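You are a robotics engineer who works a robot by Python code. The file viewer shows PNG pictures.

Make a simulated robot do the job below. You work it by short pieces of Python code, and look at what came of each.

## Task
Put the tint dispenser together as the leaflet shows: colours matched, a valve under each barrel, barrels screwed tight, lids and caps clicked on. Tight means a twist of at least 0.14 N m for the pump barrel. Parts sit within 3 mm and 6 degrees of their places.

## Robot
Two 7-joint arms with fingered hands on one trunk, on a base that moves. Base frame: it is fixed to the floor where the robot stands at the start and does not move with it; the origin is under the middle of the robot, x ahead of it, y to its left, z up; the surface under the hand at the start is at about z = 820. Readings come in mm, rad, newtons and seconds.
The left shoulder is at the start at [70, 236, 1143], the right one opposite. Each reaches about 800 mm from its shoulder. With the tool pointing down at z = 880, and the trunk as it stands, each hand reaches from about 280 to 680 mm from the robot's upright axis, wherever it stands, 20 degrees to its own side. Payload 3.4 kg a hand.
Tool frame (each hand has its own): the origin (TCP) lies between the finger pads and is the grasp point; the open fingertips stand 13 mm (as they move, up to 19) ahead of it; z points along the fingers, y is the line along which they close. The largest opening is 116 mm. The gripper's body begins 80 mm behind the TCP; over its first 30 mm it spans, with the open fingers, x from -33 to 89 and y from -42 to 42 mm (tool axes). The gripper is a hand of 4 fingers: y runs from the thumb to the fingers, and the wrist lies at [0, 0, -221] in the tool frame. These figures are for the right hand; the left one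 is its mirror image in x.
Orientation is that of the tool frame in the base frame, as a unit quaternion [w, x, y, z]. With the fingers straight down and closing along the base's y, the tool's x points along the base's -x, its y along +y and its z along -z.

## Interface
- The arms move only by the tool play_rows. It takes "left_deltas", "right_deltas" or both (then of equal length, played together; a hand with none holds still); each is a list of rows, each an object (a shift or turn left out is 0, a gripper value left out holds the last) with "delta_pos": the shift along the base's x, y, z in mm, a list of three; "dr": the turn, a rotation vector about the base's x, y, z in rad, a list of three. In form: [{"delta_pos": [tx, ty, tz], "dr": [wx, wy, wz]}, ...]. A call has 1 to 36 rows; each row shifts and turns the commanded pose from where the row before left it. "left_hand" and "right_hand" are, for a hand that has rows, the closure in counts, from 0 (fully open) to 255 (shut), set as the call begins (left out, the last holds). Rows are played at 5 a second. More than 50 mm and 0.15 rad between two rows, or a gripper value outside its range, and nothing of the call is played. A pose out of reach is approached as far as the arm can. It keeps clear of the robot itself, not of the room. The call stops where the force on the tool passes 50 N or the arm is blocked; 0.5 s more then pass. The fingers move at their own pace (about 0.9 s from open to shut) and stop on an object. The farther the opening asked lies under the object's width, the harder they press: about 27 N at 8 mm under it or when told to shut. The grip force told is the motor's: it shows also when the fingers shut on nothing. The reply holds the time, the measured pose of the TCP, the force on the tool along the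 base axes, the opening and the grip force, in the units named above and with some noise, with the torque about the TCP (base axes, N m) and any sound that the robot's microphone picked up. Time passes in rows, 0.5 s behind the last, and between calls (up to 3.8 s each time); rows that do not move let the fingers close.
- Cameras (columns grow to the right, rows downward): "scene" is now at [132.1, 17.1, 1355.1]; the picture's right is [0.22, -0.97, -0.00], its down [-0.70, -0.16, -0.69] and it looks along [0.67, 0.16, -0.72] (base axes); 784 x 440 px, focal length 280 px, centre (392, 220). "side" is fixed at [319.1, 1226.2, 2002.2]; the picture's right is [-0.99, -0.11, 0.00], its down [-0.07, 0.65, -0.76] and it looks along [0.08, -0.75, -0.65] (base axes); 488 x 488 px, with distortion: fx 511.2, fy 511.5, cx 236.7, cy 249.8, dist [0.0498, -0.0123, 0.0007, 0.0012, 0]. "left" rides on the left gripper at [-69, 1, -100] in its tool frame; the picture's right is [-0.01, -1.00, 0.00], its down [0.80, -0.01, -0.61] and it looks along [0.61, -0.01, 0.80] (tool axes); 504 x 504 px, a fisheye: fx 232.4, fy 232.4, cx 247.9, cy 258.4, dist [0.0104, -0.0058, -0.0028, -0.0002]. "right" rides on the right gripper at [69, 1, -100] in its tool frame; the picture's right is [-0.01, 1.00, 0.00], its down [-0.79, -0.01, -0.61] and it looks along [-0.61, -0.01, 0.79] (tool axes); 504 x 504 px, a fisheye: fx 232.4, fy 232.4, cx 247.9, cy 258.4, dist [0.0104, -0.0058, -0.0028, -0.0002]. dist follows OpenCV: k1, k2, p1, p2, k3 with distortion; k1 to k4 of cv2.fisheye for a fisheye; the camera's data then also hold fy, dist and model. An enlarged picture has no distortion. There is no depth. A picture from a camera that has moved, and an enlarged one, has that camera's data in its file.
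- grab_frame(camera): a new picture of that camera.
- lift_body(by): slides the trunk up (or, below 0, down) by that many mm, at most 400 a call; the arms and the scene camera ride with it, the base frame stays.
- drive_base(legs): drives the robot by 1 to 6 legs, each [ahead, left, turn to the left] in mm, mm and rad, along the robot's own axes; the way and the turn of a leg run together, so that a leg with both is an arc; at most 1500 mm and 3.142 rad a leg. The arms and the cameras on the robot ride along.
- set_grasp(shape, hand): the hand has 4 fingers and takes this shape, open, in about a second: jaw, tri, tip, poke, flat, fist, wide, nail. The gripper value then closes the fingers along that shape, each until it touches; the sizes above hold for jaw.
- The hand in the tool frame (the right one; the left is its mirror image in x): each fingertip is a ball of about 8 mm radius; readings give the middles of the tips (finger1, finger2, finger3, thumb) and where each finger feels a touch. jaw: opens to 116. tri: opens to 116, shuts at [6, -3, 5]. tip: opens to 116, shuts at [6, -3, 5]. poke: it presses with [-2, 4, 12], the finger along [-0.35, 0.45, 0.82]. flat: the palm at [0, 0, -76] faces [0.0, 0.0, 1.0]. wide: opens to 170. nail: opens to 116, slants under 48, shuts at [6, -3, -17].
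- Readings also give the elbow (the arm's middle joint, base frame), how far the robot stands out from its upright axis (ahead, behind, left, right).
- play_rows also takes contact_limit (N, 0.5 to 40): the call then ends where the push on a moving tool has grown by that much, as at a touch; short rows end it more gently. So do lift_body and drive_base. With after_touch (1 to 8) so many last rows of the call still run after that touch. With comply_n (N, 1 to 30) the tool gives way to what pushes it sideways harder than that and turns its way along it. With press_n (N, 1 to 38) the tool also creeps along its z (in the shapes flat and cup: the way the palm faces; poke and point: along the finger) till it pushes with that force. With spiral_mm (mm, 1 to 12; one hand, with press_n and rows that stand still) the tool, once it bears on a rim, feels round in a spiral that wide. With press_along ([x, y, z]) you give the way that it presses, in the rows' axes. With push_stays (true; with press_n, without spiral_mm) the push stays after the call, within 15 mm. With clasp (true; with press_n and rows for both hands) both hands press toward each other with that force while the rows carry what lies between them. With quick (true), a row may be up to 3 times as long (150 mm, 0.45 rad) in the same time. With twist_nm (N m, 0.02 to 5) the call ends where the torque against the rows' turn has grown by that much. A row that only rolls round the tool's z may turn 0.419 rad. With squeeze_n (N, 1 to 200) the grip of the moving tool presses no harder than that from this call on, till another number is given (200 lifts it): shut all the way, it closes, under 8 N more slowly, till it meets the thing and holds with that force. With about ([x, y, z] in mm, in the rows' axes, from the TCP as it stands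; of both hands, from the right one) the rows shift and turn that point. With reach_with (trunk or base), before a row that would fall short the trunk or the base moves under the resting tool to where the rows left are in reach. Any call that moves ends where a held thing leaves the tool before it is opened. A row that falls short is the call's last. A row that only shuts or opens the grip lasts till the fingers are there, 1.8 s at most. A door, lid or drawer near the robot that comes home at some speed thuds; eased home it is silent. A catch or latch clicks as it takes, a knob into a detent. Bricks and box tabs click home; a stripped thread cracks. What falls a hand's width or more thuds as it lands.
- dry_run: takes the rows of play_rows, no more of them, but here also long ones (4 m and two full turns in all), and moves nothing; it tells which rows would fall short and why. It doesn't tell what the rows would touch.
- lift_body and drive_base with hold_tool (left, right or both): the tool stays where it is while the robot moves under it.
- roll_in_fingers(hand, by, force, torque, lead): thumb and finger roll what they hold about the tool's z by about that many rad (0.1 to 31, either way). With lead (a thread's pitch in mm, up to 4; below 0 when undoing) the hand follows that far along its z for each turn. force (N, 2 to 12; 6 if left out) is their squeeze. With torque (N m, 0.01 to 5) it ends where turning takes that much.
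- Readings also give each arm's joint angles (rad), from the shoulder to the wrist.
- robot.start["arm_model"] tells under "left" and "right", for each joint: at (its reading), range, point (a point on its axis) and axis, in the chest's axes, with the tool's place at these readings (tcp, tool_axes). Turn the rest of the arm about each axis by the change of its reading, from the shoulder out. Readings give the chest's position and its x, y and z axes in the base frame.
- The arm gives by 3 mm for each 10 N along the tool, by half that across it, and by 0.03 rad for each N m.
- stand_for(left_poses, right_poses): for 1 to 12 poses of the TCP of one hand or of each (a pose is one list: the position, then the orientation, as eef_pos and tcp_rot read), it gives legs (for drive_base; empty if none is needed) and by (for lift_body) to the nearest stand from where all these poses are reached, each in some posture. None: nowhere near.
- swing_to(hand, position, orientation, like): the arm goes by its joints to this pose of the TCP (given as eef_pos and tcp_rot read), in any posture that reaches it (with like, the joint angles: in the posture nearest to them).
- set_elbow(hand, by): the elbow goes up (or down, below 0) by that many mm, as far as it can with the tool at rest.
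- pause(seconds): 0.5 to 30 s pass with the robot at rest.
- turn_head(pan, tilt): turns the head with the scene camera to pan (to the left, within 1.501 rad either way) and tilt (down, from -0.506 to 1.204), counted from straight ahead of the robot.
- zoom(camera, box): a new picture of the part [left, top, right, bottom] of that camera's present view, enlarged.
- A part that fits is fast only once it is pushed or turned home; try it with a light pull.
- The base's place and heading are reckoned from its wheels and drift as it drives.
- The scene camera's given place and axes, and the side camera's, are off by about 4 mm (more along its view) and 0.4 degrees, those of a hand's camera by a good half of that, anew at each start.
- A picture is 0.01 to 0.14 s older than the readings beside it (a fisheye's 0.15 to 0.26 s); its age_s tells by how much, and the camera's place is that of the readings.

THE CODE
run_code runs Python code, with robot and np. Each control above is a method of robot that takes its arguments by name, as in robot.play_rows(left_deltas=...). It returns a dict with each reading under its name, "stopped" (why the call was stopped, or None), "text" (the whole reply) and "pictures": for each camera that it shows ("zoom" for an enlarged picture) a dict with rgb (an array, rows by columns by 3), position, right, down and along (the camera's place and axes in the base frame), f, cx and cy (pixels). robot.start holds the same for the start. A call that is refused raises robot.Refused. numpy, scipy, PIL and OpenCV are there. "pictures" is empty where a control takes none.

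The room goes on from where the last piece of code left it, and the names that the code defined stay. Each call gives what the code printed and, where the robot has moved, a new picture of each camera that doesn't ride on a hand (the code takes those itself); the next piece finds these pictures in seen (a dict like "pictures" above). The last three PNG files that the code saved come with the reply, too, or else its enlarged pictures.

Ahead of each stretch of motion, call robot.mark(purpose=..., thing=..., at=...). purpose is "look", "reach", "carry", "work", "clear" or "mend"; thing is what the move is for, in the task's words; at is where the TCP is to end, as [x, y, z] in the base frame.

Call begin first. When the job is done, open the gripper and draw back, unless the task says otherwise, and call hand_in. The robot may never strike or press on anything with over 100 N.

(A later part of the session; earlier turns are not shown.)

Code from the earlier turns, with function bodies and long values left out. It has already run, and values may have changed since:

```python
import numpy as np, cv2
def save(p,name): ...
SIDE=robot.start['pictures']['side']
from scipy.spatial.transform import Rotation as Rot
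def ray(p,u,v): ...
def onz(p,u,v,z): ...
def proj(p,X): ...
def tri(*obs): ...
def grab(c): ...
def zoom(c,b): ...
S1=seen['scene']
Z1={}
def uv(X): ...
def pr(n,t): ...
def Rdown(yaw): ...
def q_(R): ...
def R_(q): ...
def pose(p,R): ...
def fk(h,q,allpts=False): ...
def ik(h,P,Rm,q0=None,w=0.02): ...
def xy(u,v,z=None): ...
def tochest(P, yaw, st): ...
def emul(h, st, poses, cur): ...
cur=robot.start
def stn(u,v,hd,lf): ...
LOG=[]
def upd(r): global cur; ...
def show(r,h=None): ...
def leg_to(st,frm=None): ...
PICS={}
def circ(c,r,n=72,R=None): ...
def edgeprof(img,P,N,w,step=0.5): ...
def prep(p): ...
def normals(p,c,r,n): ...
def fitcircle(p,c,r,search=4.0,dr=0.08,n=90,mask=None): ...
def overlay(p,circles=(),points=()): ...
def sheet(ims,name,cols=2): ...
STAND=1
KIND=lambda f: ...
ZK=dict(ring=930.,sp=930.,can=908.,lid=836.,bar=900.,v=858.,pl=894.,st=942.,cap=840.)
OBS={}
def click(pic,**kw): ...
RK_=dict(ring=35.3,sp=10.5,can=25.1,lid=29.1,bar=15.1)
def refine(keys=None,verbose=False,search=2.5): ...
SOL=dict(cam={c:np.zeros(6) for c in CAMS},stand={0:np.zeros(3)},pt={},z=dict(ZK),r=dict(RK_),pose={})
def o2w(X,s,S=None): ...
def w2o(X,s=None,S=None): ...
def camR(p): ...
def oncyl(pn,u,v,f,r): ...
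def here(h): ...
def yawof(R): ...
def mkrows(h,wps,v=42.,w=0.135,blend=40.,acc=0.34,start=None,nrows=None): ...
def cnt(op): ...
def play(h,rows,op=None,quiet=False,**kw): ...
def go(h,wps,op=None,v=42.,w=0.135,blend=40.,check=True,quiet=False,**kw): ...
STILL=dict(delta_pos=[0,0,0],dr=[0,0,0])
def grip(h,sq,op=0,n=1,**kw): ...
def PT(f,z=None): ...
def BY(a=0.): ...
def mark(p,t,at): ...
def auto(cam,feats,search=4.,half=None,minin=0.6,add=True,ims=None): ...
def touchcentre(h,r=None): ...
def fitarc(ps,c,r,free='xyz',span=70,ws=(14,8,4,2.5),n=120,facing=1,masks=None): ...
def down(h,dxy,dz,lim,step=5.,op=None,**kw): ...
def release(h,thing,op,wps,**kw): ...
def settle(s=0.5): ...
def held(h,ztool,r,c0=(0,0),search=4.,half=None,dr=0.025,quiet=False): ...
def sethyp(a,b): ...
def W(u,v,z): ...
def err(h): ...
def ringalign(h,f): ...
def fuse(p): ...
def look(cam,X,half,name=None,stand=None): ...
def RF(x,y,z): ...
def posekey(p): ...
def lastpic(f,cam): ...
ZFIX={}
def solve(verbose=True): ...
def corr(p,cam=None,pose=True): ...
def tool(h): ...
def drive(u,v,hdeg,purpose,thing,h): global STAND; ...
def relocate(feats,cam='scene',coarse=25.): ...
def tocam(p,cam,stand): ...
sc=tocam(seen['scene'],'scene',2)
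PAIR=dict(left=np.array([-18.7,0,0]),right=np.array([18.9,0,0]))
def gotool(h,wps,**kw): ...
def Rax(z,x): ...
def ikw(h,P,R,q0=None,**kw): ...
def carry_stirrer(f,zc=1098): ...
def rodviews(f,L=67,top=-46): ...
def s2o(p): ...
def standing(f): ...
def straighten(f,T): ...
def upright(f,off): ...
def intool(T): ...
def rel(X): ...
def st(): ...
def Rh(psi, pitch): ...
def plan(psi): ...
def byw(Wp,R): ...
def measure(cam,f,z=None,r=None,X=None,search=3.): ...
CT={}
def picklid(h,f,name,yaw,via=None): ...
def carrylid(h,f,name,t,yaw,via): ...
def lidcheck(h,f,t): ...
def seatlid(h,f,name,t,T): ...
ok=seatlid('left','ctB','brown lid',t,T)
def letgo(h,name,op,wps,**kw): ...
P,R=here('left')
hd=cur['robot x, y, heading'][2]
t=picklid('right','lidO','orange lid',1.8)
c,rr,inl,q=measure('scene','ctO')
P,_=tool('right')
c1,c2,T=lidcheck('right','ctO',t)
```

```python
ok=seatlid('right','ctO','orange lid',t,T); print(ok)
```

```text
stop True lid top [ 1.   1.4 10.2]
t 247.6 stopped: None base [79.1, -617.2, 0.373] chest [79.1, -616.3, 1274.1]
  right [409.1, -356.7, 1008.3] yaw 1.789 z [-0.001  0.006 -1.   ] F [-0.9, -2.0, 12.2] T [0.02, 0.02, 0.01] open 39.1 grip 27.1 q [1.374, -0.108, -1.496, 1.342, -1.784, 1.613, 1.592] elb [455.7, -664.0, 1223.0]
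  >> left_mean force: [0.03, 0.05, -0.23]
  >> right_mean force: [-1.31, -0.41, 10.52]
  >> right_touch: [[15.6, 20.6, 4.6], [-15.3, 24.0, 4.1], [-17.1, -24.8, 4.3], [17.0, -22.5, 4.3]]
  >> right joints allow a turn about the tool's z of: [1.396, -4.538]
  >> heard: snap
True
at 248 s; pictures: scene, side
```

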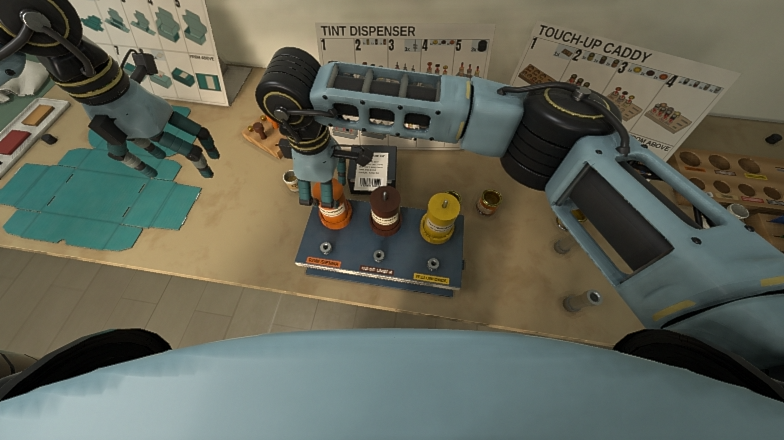

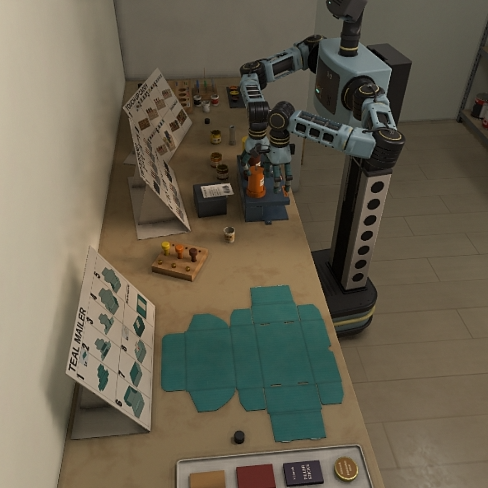

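```python
P,R=here('right')
letgo('right','orange lid',72,[(P+[0,0,65],R,25),(W(380,-760,1085),Rdown(2.1),90),(W(420,-1100,1010),Rdown(2.55))],v=42); settle(); show(cur,'right')
s3=tocam(grab('scene'),'scene',3); s1=tocam(LOG[2]['pictures']['scene'] if 'scene' in LOG[2]['pictures'] else PICS['s1_d'],'scene',1)
for n,(u,v) in dict(BR=(643,202),BL=(492,143)).items(): pr(n,(onz(s1,u,v,820),))
pr('TR',(onz(s1,756,79,1082),))
a=look('right',PT('cap2',832),30,'r3_cap2'); b=look('scene',PT('cap2',832),30,'s3_cap2'); c=look('side',SOL['pt']['cap2']-[0,0,8],40,'sd_cap2'); d=grab('right')
sheet([overlay(corr(a),[],[PT('cap2')]),d,overlay(corr(c),[],[SOL['pt']['cap2']])],'a.png',3); overlay(corr(b),[],[PT('cap2')]).save('b.png')
```

```text
t 252.9 stopped: None base [79.1, -617.1, 0.373] chest [81.1, -616.9, 1275.7]
  right [642.6, -994.1, 1010.1] yaw 2.547 z [ 0.002 -0.007 -1.   ] F [-0.4, 0.2, -0.3] T [0.02, -0.01, 0.01] open 71.2 grip 0.1 q [1.161, 1.613, -1.309, 1.56, -1.56, 1.421, -0.651] elb [348.0, -1061.7, 1276.2]
  >> left_mean force: [-0.13, 0.26, -0.1]
  >> right_mean force: [-0.03, 0.19, -0.08]
BR (array([ 489.35999304, -579.73831381,  820.        ]),) uv [ 364.4 -665.4  820. ]
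BL (array([ 492.46137707, -487.93043607,  820.        ]),) uv [ 385.7 -576.   820. ]
TR (array([ 423.52938794, -595.85663816, 1082.        ]),) uv [ 296.7 -668.1 1082. ]
at 253 s; pictures: scene, side, a.png, b.png
```

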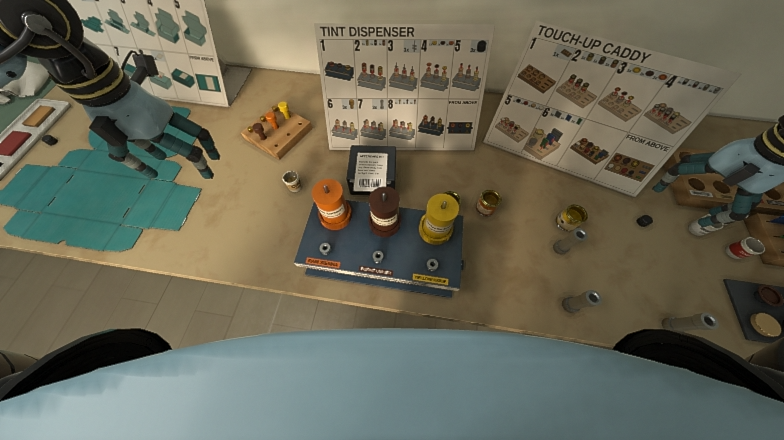

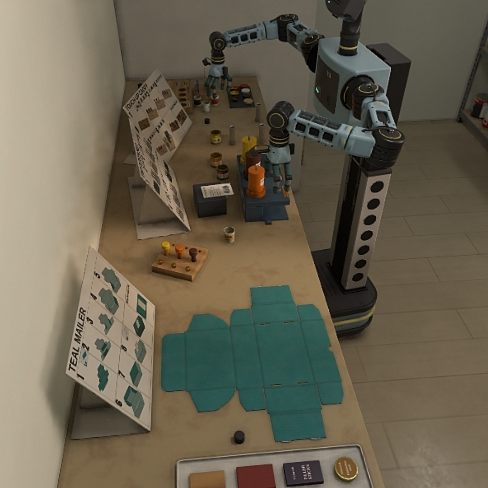

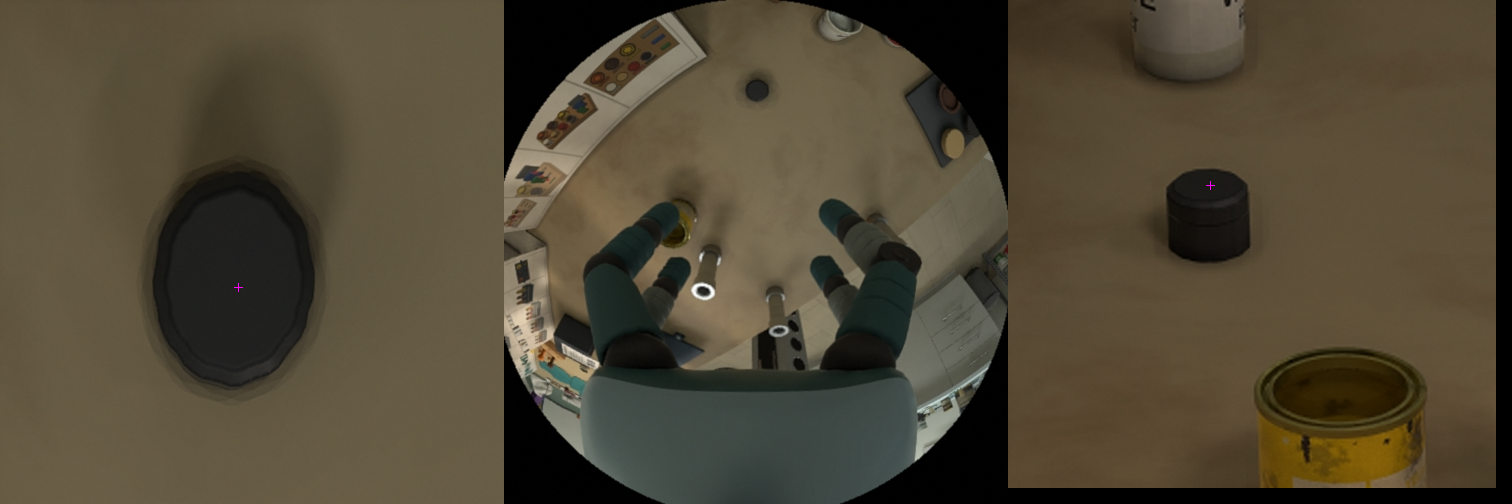

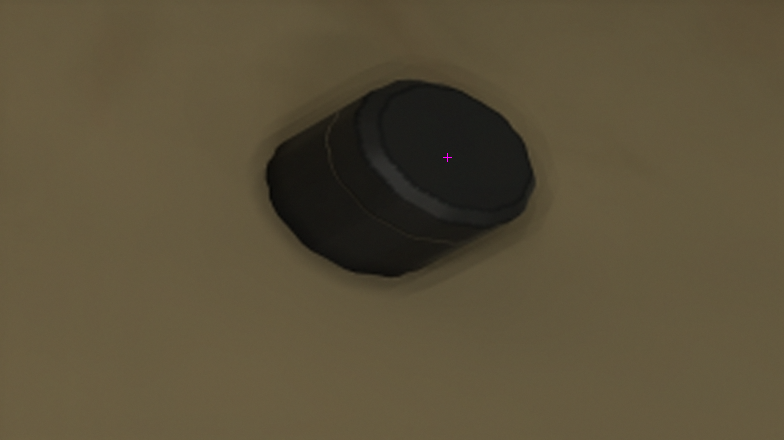

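```python
OBS[('r3_cap2','cap2')]=[235,278,0.3,None]; click('s3_cap2',cap2=(453,147)); click('sd_cap2',cap2=(200,184))
e=solve(False); print(PT('cap2'),uv(SOL['pt']['cap2']))
q=corr(PICS['r3_cap2']); zc=SOL['z']['cap']
print('outer r',np.linalg.norm(onz(q,153,278,zc-2)-onz(q,315,278,zc-2))/2,'top r',np.linalg.norm(onz(q,168,278,zc)-onz(q,302,278,zc))/2)
d['cam']='right'; d['stand']=STAND; d['tcp']=here('right'); dq=corr(fuse(d))
print('leaflet corner',uv(o2w(onz(dq,202,56,820),STAND)),'edge',uv(o2w(onz(dq,40,170,820),STAND)),'cup',uv(o2w(onz(dq,338,18,866),STAND)))
YC=2.6; R=Rdown(YC); g=PT('cap2',836.5)-R.apply(PAIR['right'])
print(robot.dry_run(right_deltas=mkrows('right',[(g+[0,0,50],R),(g,R)]))['text'][:200]); print(ikw('right',g,R))
```

```text
[  711.5401427  -1052.10051795   840.71715949] [  475.7 -1174.7   840.7]
outer r 12.999987444393824 top r 10.67478976832478
leaflet corner [  551.1 -1170.6   820. ] edge [ 691.3 -897.4  820. ] cup [  477.4 -1300.5   866. ]
every row is in reach
right fingertips at the last pose, as now bent (base frame): [[688.0, -1087.0, 832.0], [655.0, -1068.0, 832.0], [700.0, -992.0, 831.0], [733.0, -1010.0, 832.0]]
(array([ 0.89599276,  1.09634249, -1.32673897,  0.66729235, -1.46079985,
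        1.11598606, -1.14862427]), np.float64(9.622910471344397e-05), array([ 426.74424845, -981.37719247, 1188.43926173]))
at 253 s; pictures: scene, side
```

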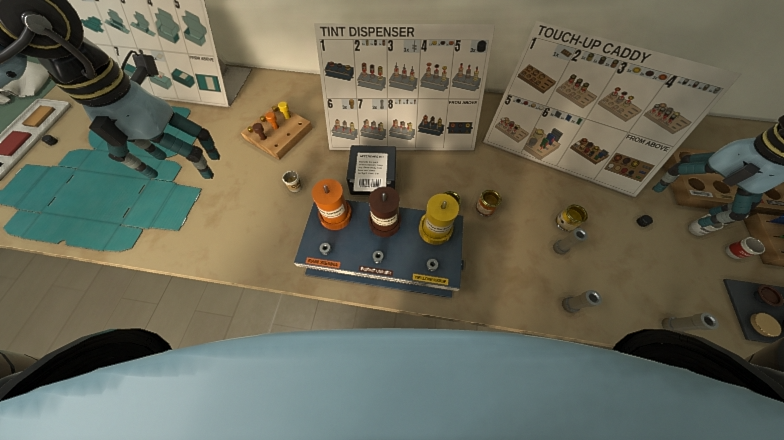

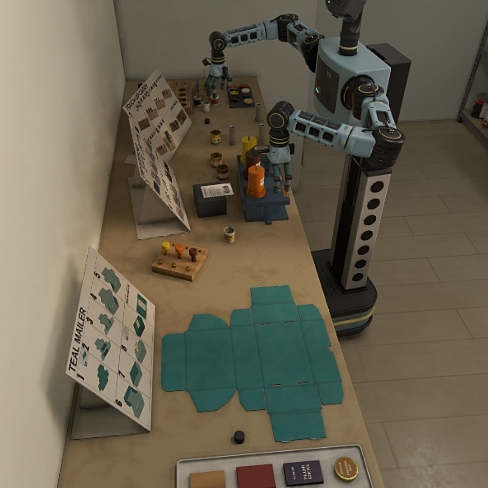

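```python
g=PT('cap2',837.3)-R.apply(PAIR['right']); mark('reach','cap',g)
gotool('right',[(g+[0,0,45],R,30),(g,R)],op=44,v=32,quiet=True); settle(); show(cur,'right')
def capfit(h,X,half=24,search=3.):
    q=corr(look(h,X,half)); c,rr,rms,inl=fitcircle(q,X,10.7,search=search,dr=0.03); return c,rr,inl,q
c,rr,inl,q=capfit('right',PT('cap2')); P,Rt=tool('right'); print('cap in tool',Rt.inv().apply(c-P).round(1),rr,inl,'model',Rt.inv().apply(PT('cap2')-P).round(1),cur['right_fingertips'])
overlay(q,[(c,rr)],[P+Rt.apply(x) for x in cur['right_fingertips']]).save('a.png')
```

```text
t 256.6 stopped: None base [79.1, -617.1, 0.373] chest [81.6, -616.8, 1275.4]
  right [695.0, -1041.0, 837.5] yaw 2.603 z [-0.004 -0.001 -1.   ] F [0.0, 0.7, 0.7] T [-0.03, 0.02, 0.02] open 43.8 grip 0.1 q [0.969, 1.131, -1.47, 0.717, -1.386, 1.094, -1.129] elb [427.1, -984.0, 1197.1]
  >> left_mean force: [0.06, 0.33, -0.23]
  >> right_mean force: [0.15, 0.11, 0.16]
cap in tool [21.3  0.3 -3.3] 10.398551661847327 0.5111111111111111 model [21.3  1.1 -3.3] [[19.0, 30.4, 4.7], [-19.4, 30.5, 4.8], [-19.8, -30.0, 5.4], [18.0, -30.2, 4.9]]
at 257 s; pictures: scene, side, a.png
```

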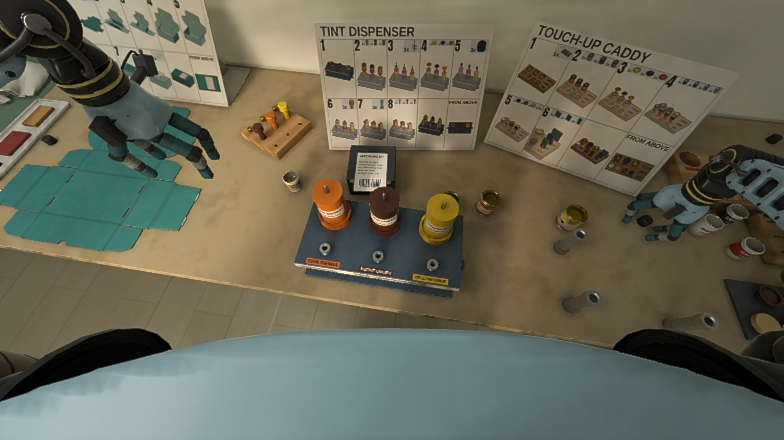

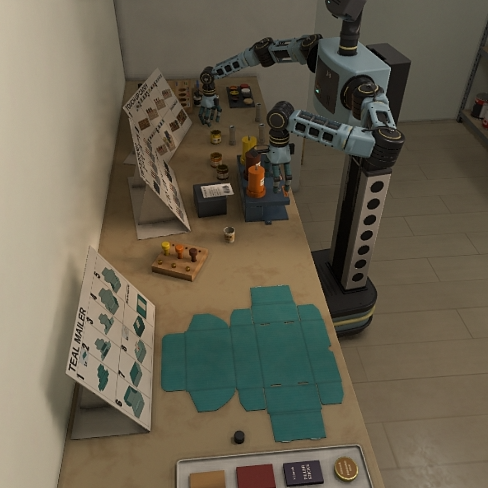

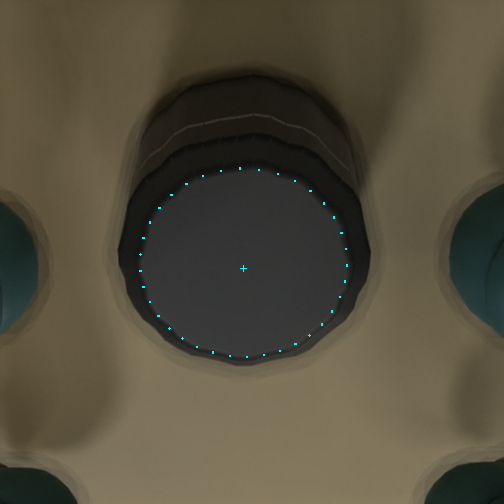

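```python
def trim(h,d,n=1): return play(h,[dict(delta_pos=(np.array(d,float)/n).tolist(),dr=[0,0,0])]*n,quiet=True)
trim('right',Rt.apply([2.6,0.3,0]))
grip('right',14,quiet=True); print(cur['right_opening'],cur['right_finger_force'],cur.get('right_touch'),cur['right_fingertips'])
settle(); P,Rt=tool('right'); c,rr,inl,q=capfit('right',PT('cap2')); t=Rt.inv().apply(c-P); print(t.round(1),inl)
overlay(q,[(c,rr)],[P+Rt.apply(x) for x in cur['right_fingertips']]).save('a.png')
RK_['lt']=29.0; ZK['lt']=1009.; SOL['z']['lt']=1009.; SOL['r']['lt']=29.0
ims=[]
for c_ in 'OBY':
    SOL['pt']['lt'+c_]=SOL['pt']['ct'+c_]+[0,0,8]
ims=auto('scene',['ltO','ltB','ltY'],minin=0.7); sheet(ims,'b.png')
```

```text
15.2 0.1 [[18.5, 12.2, 4.6], None, None, [17.7, -12.9, 5.1]] [[19.0, 19.9, 3.8], [-19.1, 8.4, 5.4], [-19.0, -9.1, 5.0], [18.2, -20.1, 4.6]]
[17.4  0.3 -3.8] 0.5
scene ltO shift [1.  0.1] r 29.01 rms 0.27 inl 0.99
scene ltB shift [ 1.1 -0.8] r 29.00 rms 0.28 inl 0.97
scene ltY shift [ 1.  -0.5] r 29.06 rms 0.26 inl 0.92
at 259 s; pictures: scene, side, a.png, b.png
```

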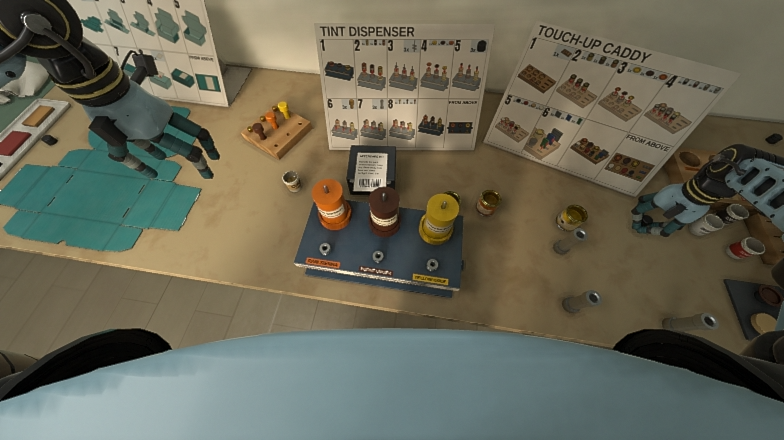

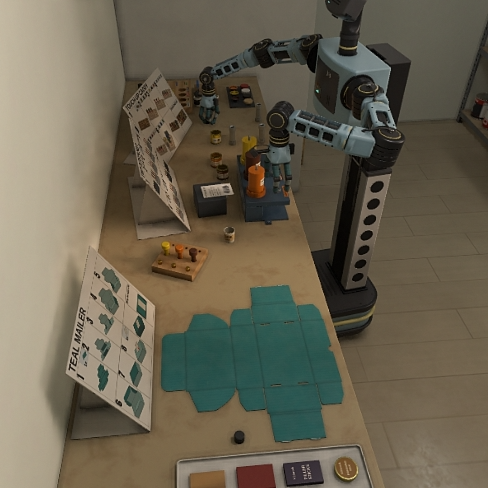

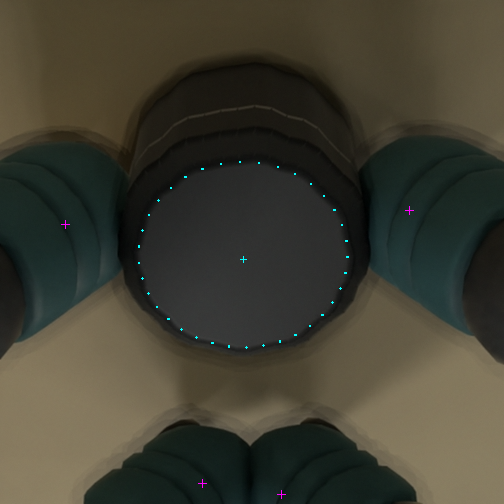

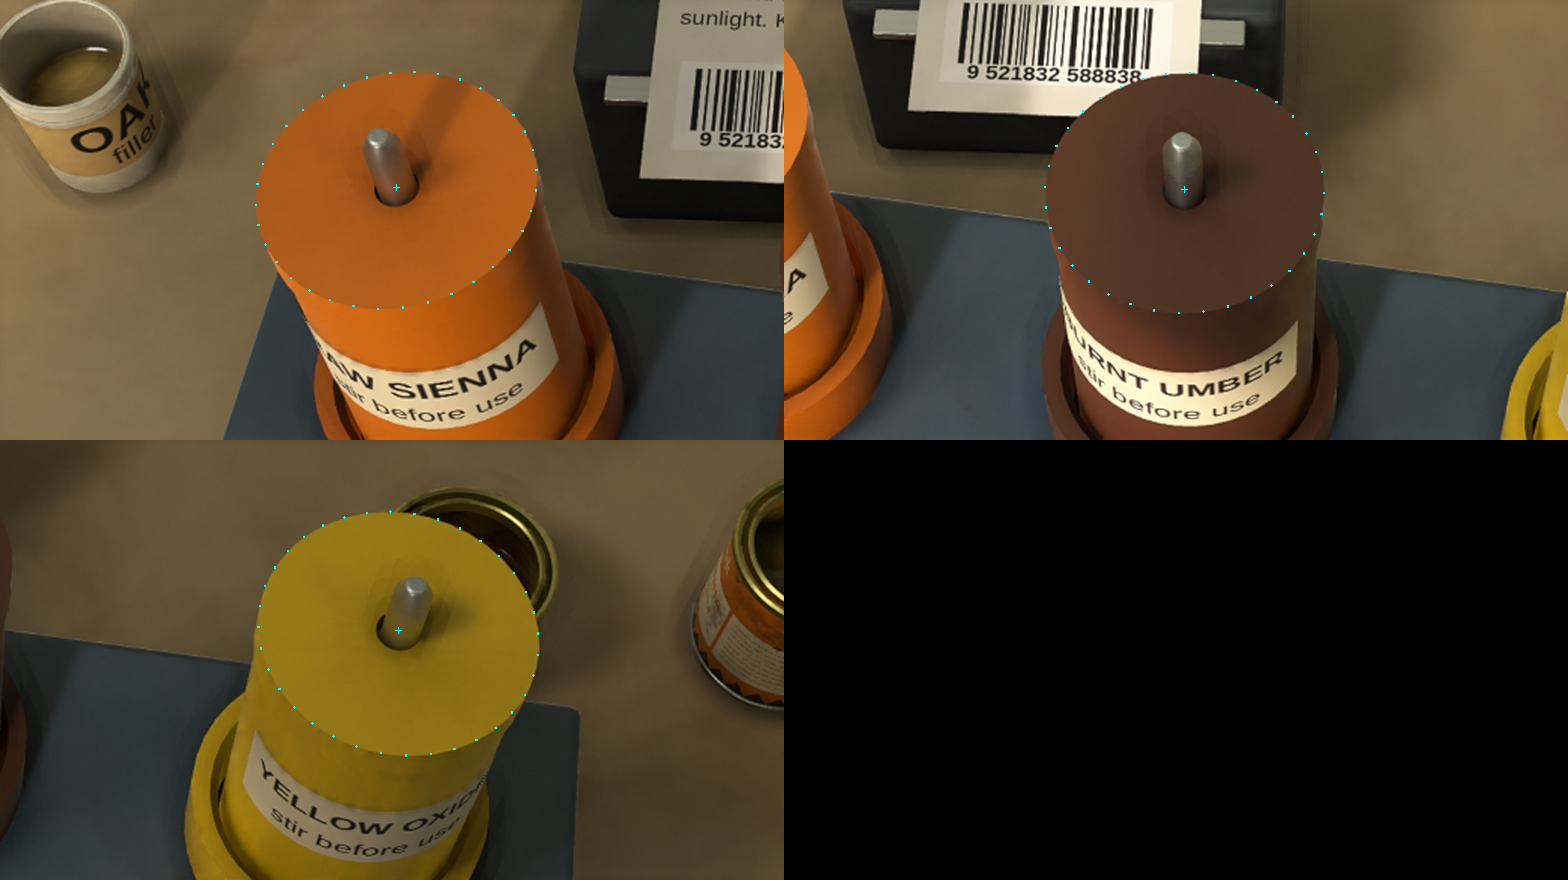

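```python
settle(); print(cur['right_opening'],cur['right_finger_force'],cur.get('right_touch'),cur['right_fingertips'])
ZFIX['lt']=(1010.3,0.5); e=solve(False)
P,Rt=tool('right'); c,rr,inl,q=capfit('right',PT('cap2')); t=Rt.inv().apply(c-P); print(t.round(1),inl)
def rodtop(f):
    X=PT(f,1029.); q=corr(look('scene',X,18)); c,rr,rms,inl=fitcircle(q,X,2.2,search=1.5,dr=0.15,n=36); print('rod top',f,(c-X).round(1),round(rr,1),round(inl,2)); return c,q,rr
RT={}; ims=[]
for f in('ltO','ltB','ltY'):
    RT[f],q,rr=rodtop(f); ims.append(overlay(q,[(RT[f],rr)]))
sheet(ims,'a.png')
```

```text
14.7 14.1 [[17.5, 12.6, 4.8], None, None, [17.9, -12.5, 3.9]] [[18.9, 17.8, 3.8], [-20.3, 4.5, 4.0], [-18.7, -5.5, 4.5], [17.5, -16.9, 3.8]]
[16.6  0.9 -3.7] 0.4222222222222222
rod top ltO [0.1 0.2 0. ] 2.1 0.94
rod top ltB [0.2 0.2 0. ] 2.1 0.69
rod top ltY [ 0.1 -0.5  0. ] 2.1 0.75
at 260 s; pictures: scene, side, a.png
```

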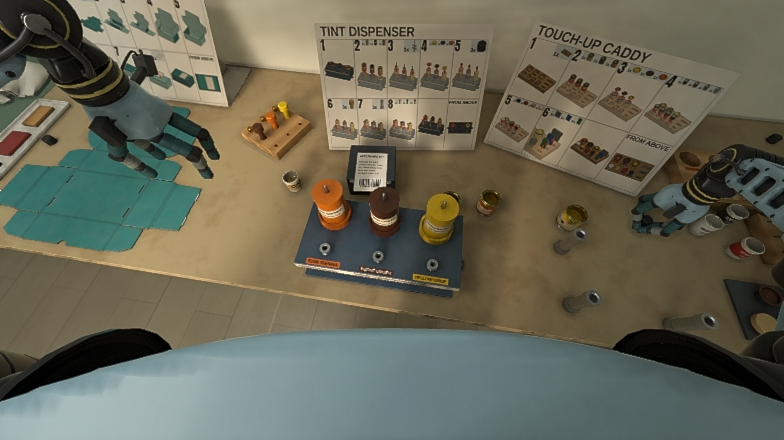

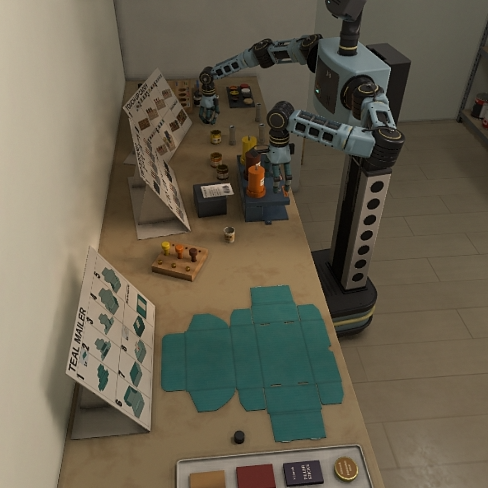

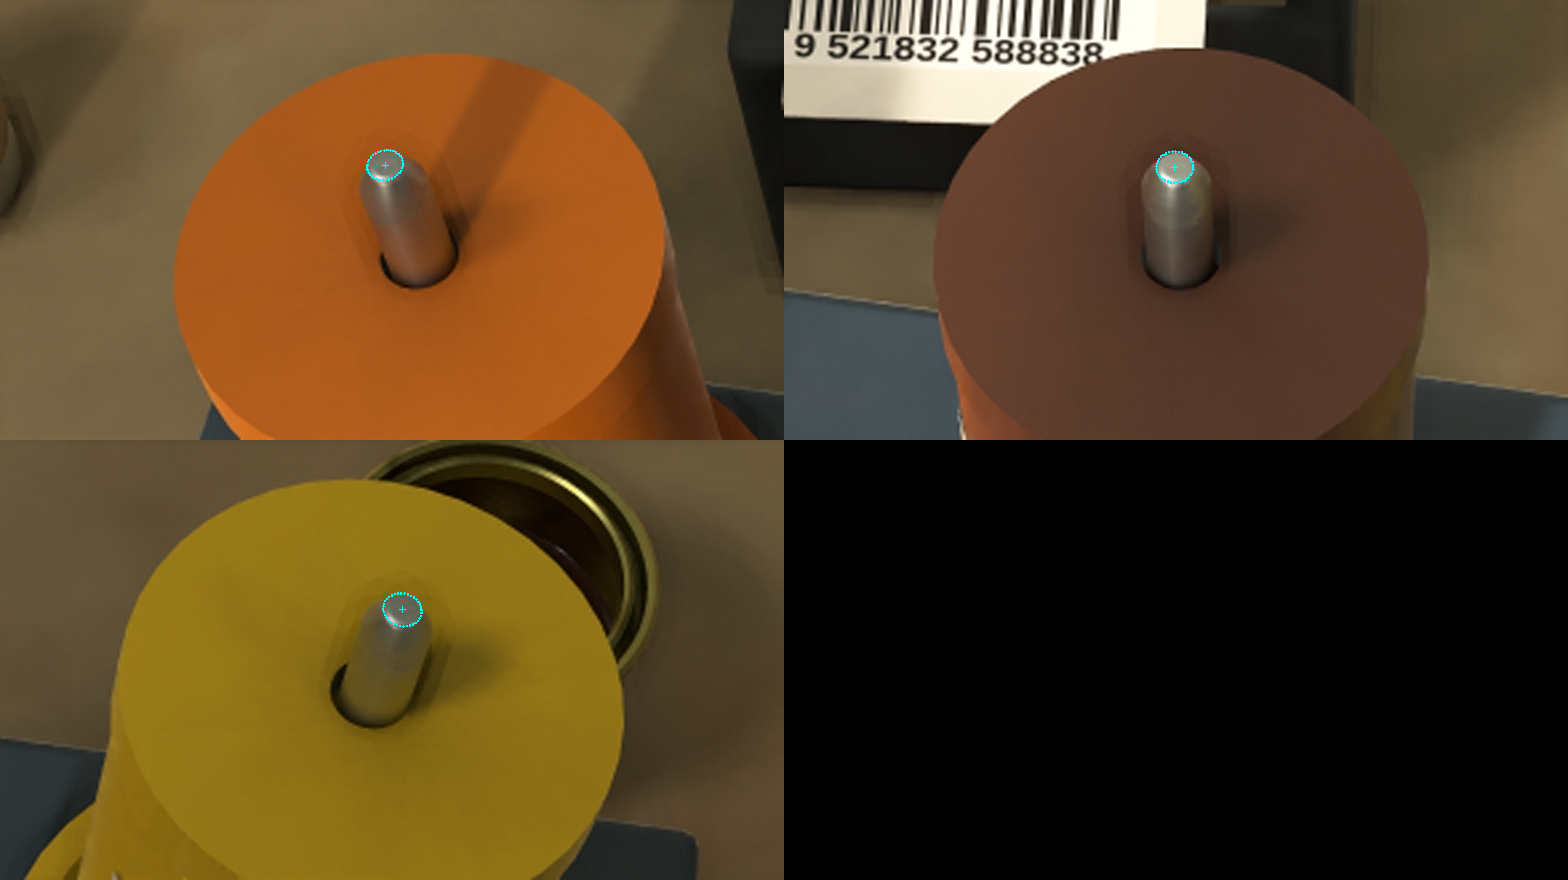

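```python
def carrycap(h,f,t,yaw,via):
    R=Rdown(yaw); g=RT[f].copy(); g[2]=1029+5+20; g-=R.apply(t)
    mark('carry','cap',g-[0,0,18])
    gotool(h,via+[(g+[0,0,22],R,18),(g,R)],v=38,quiet=True); settle(); show(cur,h)
def capcheck(h,f,t):
    P,Rt=tool(h); X=P+Rt.apply(t); c,rr,inl,q=capfit(h,X,half=40); t2=Rt.inv().apply(c-P)
    L=PT(f); cl,rl,rms,il=fitarc([q],L,29.0,free='xy',ws=(8,4,2.5),span=75)
    print('cap in tool',t2.round(1),round(inl,2),'lid seen - model',(cl-L).round(1),round(il,2),'cap - rod (hand)',(c-(cl-L)-RT[f]).round(1))
    qs=corr(look('scene',RT[f]+[0,0,10],30)); qd=s2o(corr(look('side',o2w(RT[f]+[0,0,10],STAND),40)))
    Xc=RT[f].copy(); Xc[2]=c[2]; ax=[Xc,Xc-[0,0,20]]
    sheet([overlay(q,[(c,rr),(cl,29)]),overlay(qd,[(Xc,10.6),(Xc-[0,0,20],13)],[RT[f]])],'a.png'); overlay(qs,[(Xc,10.6),(Xc-[0,0,20],13)],[RT[f]]).save('b.png')
    return c-(cl-L)-RT[f],qs,qd,c
P,R0_=tool('right')
carrycap('right','ltB',t,2.9,[(P+[0,0,40],R0_,30),(W(430,-1080,1010),R0_,70),(W(385,-780,1080),Rdown(2.8),80)])
d,qs,qd,c=capcheck('right','ltB',t)
```

```text
t 266.1 stopped: None base [79.1, -617.1, 0.373] chest [80.4, -614.6, 1273.3]
  right [415.5, -458.9, 1049.2] yaw 2.897 z [ 0.009  0.005 -1.   ] F [0.4, 0.5, -0.6] T [0.03, 0.03, -0.01] open 12.7 grip 14.0 q [1.436, 0.265, -1.45, 1.854, -1.684, 1.686, 0.62] elb [497.2, -756.4, 1239.9]
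  >> left_mean force: [-0.2, -0.22, 0.28]
  >> right_mean force: [0.14, -0.33, 0.36]
  >> right_touch: [[17.7, 11.0, 4.2], -, -, [18.6, -13.8, 3.8]]
cap in tool [16.9 -0.9 -3.7] 0.59 lid seen - model [-0.   0.8  0. ] 1.0 cap - rod (hand) [ 0.1  0.4 24.9]
at 266 s; pictures: scene, side, a.png, b.png
```

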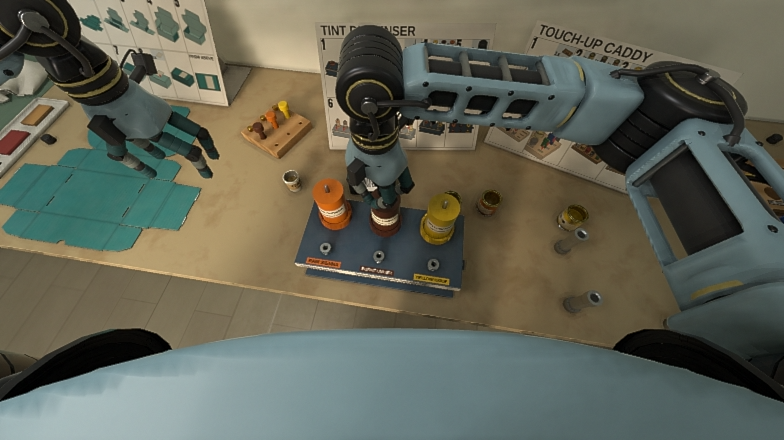

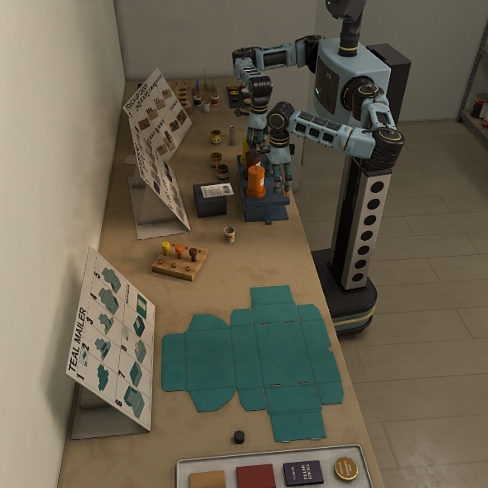

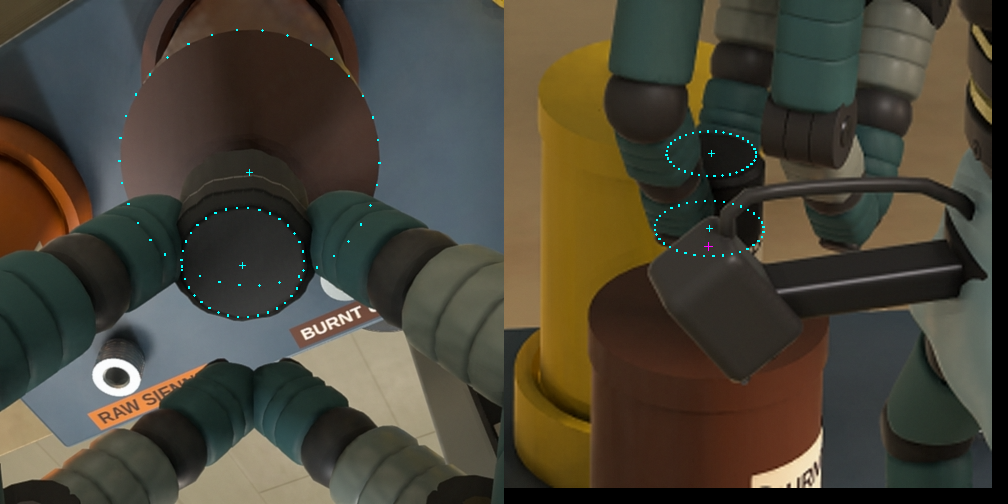

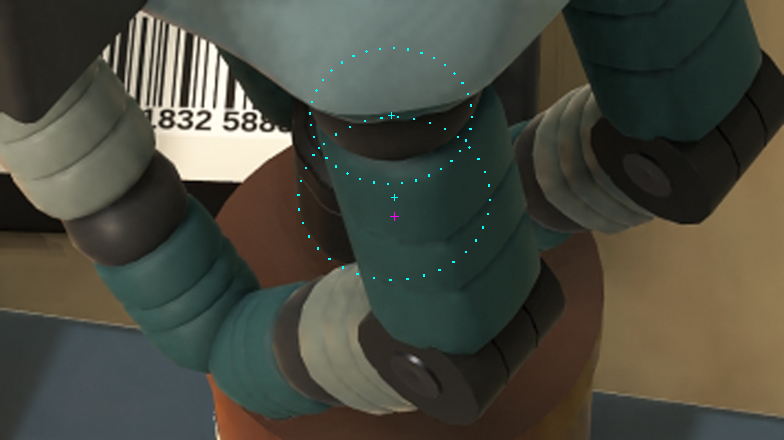

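```python
P,R=here('right'); mark('carry','cap',P+[0,0,-18])
r=down('right',-d[:2],-24,3,step=4); P1,Rt=tool('right'); print('cap top z',(P1+Rt.apply(t))[2].round(1))
```

```text
t 267.9 stopped: stopped in row 6 (right hand): the force on the tool changed by as much as was asked; the commanded pose now lies on the row's line, as far along as the tool got base [79.1, -617.1, 0.373] chest [80.7, -614.5, 1273.2]
  right [416.3, -460.1, 1033.9] yaw 2.897 z [ 0.008  0.003 -1.   ] F [0.0, -1.7, 0.0] T [-0.02, 0.03, -0.02] open 12.7 grip 14.2 q [1.412, 0.269, -1.48, 1.85, -1.717, 1.658, 0.614] elb [499.0, -755.5, 1232.7]
  >> right_touch: [[17.9, 11.2, 3.8], -, -, [18.4, -14.2, 3.4]]
  >> right joints allow a turn about the tool's z of: [2.443, -3.491]
  >> heard: snap
  >> stopped in row 6 (right hand): the force on the tool changed by as much as was asked; the commanded pose now lies on the row's line, as far along as the tool got
cap top z 1037.5
at 268 s; pictures: scene, side
```

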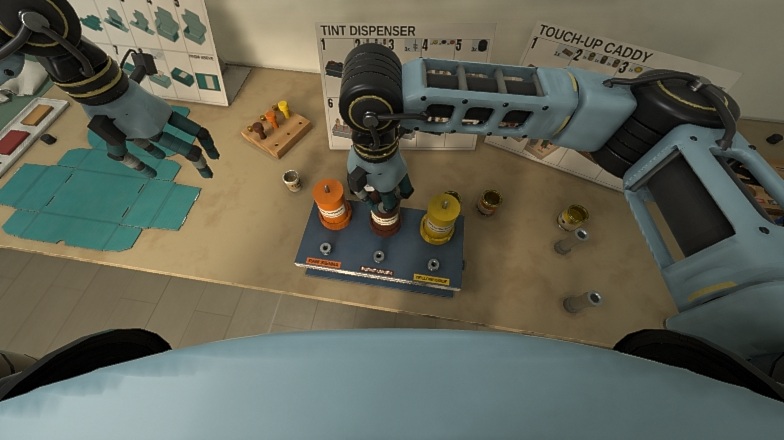

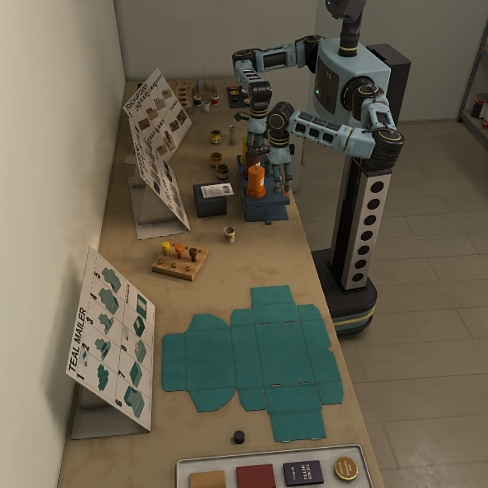

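```python
P,R=here('right')
letgo('right','cap',42,[(P+[0,0,55],R,25),(W(370,-720,1110),Rdown(2.8),70),(RF(400,-300,1130),Rdown(2.6))],v=40); settle(); show(cur,'right')
X=w2o(np.array([1150,-1452,832.]))
a=look('scene',X,60,'s3_cap3'); b=look('scene',X+[-150,0,0],350); c=look('side',o2w(RT['ltB'],STAND),45); d=look('right',X,250,'r3_cap3')
sheet([a,b],'a.png'); sheet([overlay(s2o(corr(c)),[(np.r_[RT['ltB'][:2],1037],10.6),(np.r_[RT['ltB'][:2],1017],13)]),d,grab('right')],'b.png',3)
```

```text
t 273.1 stopped: None base [79.1, -617.1, 0.373] chest [79.8, -616.2, 1274.1]
  right [559.5, -751.2, 1129.2] yaw 2.605 z [-0.003  0.005 -1.   ] F [-0.2, -0.3, 0.0] T [-0.02, -0.01, 0.05] open 42.0 grip 0.0 q [1.435, 1.288, -1.164, 2.08, -1.463, 1.826, 0.14] elb [418.6, -1014.8, 1273.2]
  >> left_mean force: [-0.09, 0.02, -0.06]
  >> right_mean force: [0.29, 0.06, 0.08]
at 273 s; pictures: scene, side, a.png, b.png
```

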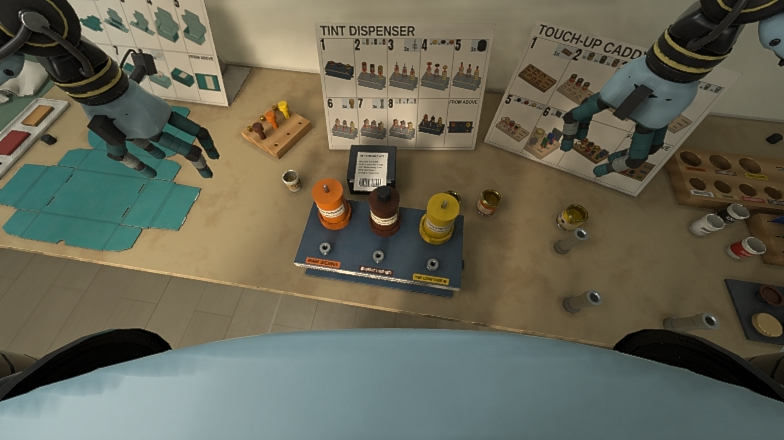

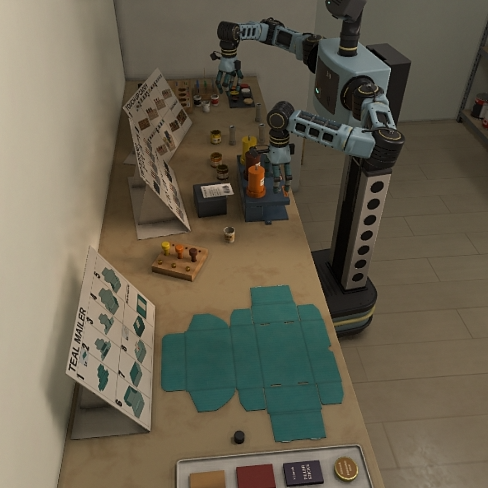

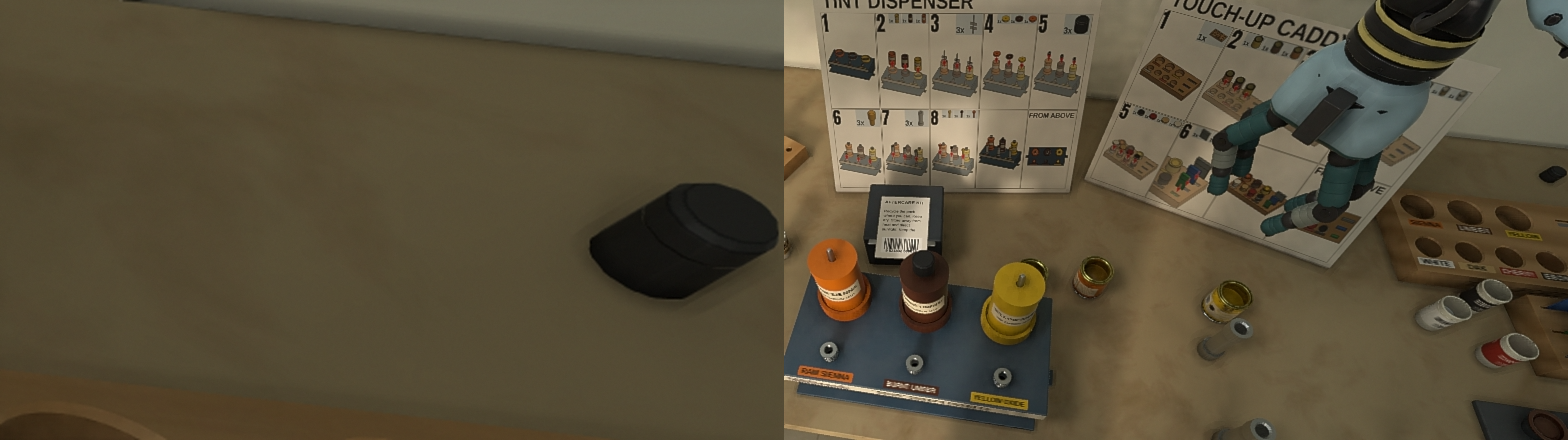

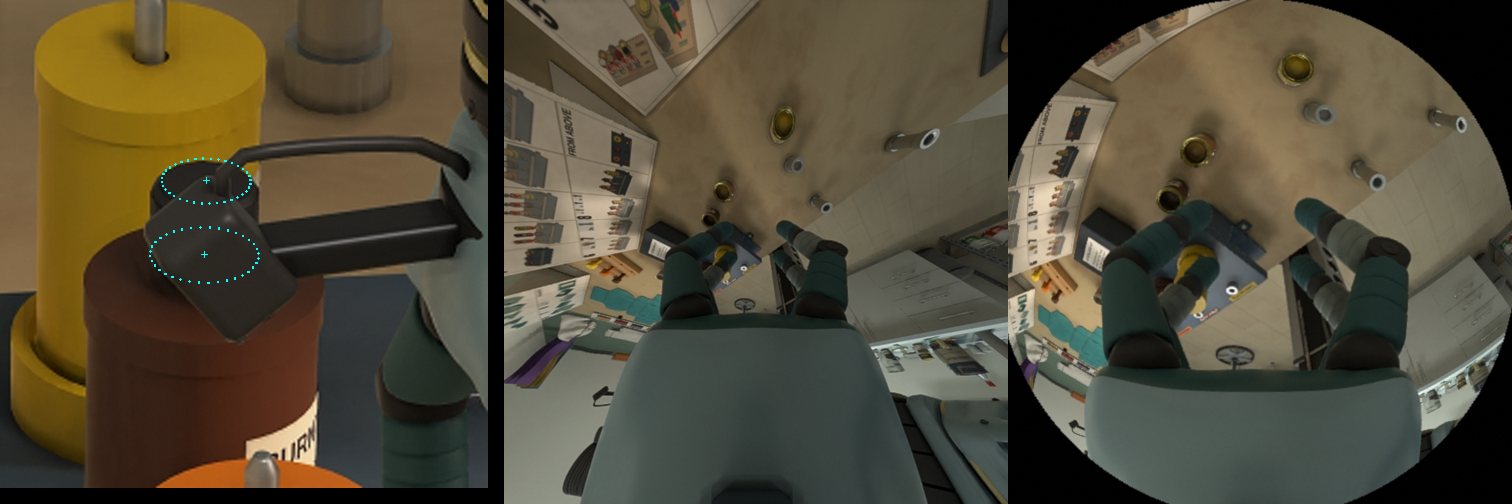

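```python
click('s3_cap3',cap3=(729,213)); click('z1_cap3',cap3=(197,194)); e=solve(False); print('cap3',uv(SOL['pt']['cap3']))
s2=[r for r in LOG if 'scene' in r.get('pictures',{})]; print(len(s2))
for n,(u,v) in dict(cab_front=(553,181),cab_back=(497,151),plank=(583,152)).items(): pr(n,(onz(sc,u,v,0),))
pr('table end front',(onz(sc,582,25,820),))
sd=corr(dict(SIDE,cam='side',stand=0))
pr('cab_front side',(onz(sd,302,191,0),)); pr('table end back',(onz(sd,125,79,820),))
A_=tocam(dict(Z1['sideA']),'side',0); RLw=tocam(Z1['rl2'],'right',0); R1=tocam(Z1['rl'] | dict(tcp=PICS['z1_rb']['tcp']),'right',0)
pr('brush top',tri((A_,322,17),(R1,28,198))); pr('blue knife top',tri((A_,282,92),(RLw,112,414)));pr('grey knife top',tri((A_,372,87),(RLw,24,386)))
s3=tocam(seen['scene'],'scene',3); s1w=tocam(S1,'scene',0)
pr('leaflet TR',tri((s3,739,77),(s1w,405,6))); pr('caddy corner',(onz(A_,243,92,850),)); pr('caddy corner2',(onz(A_,253,250,850),))
pr('wall',(onz(tocam(PICS['s3_cap3'],'scene',3),783,68,820),))
save(zoom('side',[230,20,400,230]),'a.png'); save(zoom('scene',[560,230,784,440]),'b.png')
```

```text
cap3 [  819.8 -1618.4   840.2]
0
cab_front (array([  202.32715172, -1731.53497032,     0.        ]),) uv [ -145.7 -1737.2     0. ]
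cab_back (array([  590.83831715, -1666.19320771,     0.        ]),) uv [  248.  -1750.4     0. ]
plank (array([  196.88687637, -2080.95027226,     0.        ]),) uv [ -220.5 -2078.6     0. ]
table end front (array([  508.68814934, -1658.16501217,   820.        ]),) uv [  169.1 -1726.2   820. ]
cab_front side (array([  171.20021498, -1729.26227395,     0.        ]),) uv [ -175.8 -1728.8     0. ]
table end back (array([ 1238.65586215, -1525.71537309,   820.        ]),) uv [  910.9 -1741.4   820. ]
brush top (array([  766.8, -1425.2,   945.8]), [0.1, 0.1]) uv [  468.4 -1549.1   945.8]
blue knife top (array([  797.8, -1378.6,   894.5]), [0.6, 0.6]) uv [  508.  -1509.6   894.5]
grey knife top (array([  718.4, -1392. ,   898.1]), [0.4, 0.4]) uv [  427.5 -1507.    898.1]
leaflet TR (array([  911.7, -1050.3,  1083.4]), [1.3, 1.3]) uv [  684.9 -1210.5  1083.4]
caddy corner (array([  853.00012398, -1480.9090881 ,   850.        ]),) uv [  541.8 -1620.9   850. ]
caddy corner2 (array([  788.33346944, -1157.37420342,   850.        ]),) uv [  542.7 -1290.9   850. ]
wall (array([ 1226.05257249, -1479.62770622,   820.        ]),) uv [  907.7 -1693.7   820. ]
at 273 s; pictures: a.png, b.png
```

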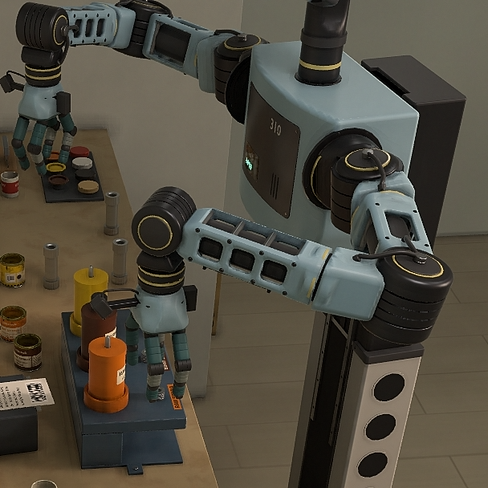

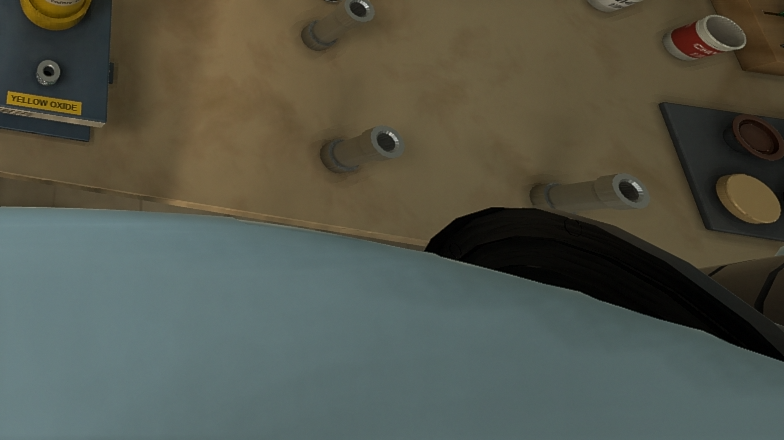

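```python
def inrobot(p,pose):
    q=dict(p); Rz=Rot.from_euler('z',-pose[2]); q['position']=Rz.apply(p['position']-np.array([pose[0],pose[1],0]))
    for k in('right','down','along'): q[k]=Rz.apply(p[k])
    return q
def wpose(s,od): X=o2w(np.array([od[0],od[1],0.]),s); return (X[0],X[1],od[2]+SOL['stand'][s][2])
p0=inrobot(sd,(0.6,-4.5,-0.004)); p2=inrobot(sd,wpose(2,(64.3,-225.8,-0.751))); p3=inrobot(sd,wpose(3,(79.1,-617.1,0.373)))
print('column top front-left',tri((p0,399,289),(p2,346,243),(p3,363,172)))
print('column top rear-left',tri((p0,437,292),(p2,371,259),(p3,390,173)))
q=inrobot(tocam(PICS['z1_rr'],'right',0),(0.6,-4.5,-0.004))
for z in(200,260): print(z,'col foot',onz(q,186,135,z).round(),onz(q,270,132,z).round(),'base side',onz(q,97,240,z).round(),onz(q,108,288,z).round())
X=w2o(SOL['pt']['cap3']); X[2]=837
for yaw in(BY(np.pi-0.3),BY(-0.3)):
    r=robot.stand_for(right_poses=[pose(X-[19,0,0],Rdown(yaw)),pose(X+[-19,0,120],Rdown(yaw))]); print(r['text'])
```

```text
column top front-left (array([-52.4,  92.5, 901. ]), [4.3, 7.4, 10.3])
column top rear-left (array([-160.3,  100.6,  899.1]), [6.6, 2.3, 4.6])
200 col foot [-77. -57. 200.] [-80. 145. 200.] base side [  97. -237.  200.] [ 202. -181.  200.]
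260 col foot [-56. -83. 260.] [-59. 106. 260.] base side [ 108. -252.  260.] [ 206. -199.  260.]
legs: [[75.0, -825.0, 0.0], [0.0, 0.0, 0.262]]
by: -100.0
legs: [[75.0, -825.0, 0.0], [0.0, 0.0, 0.262]]
by: -100.0
at 273 s; pictures: scene, side
```

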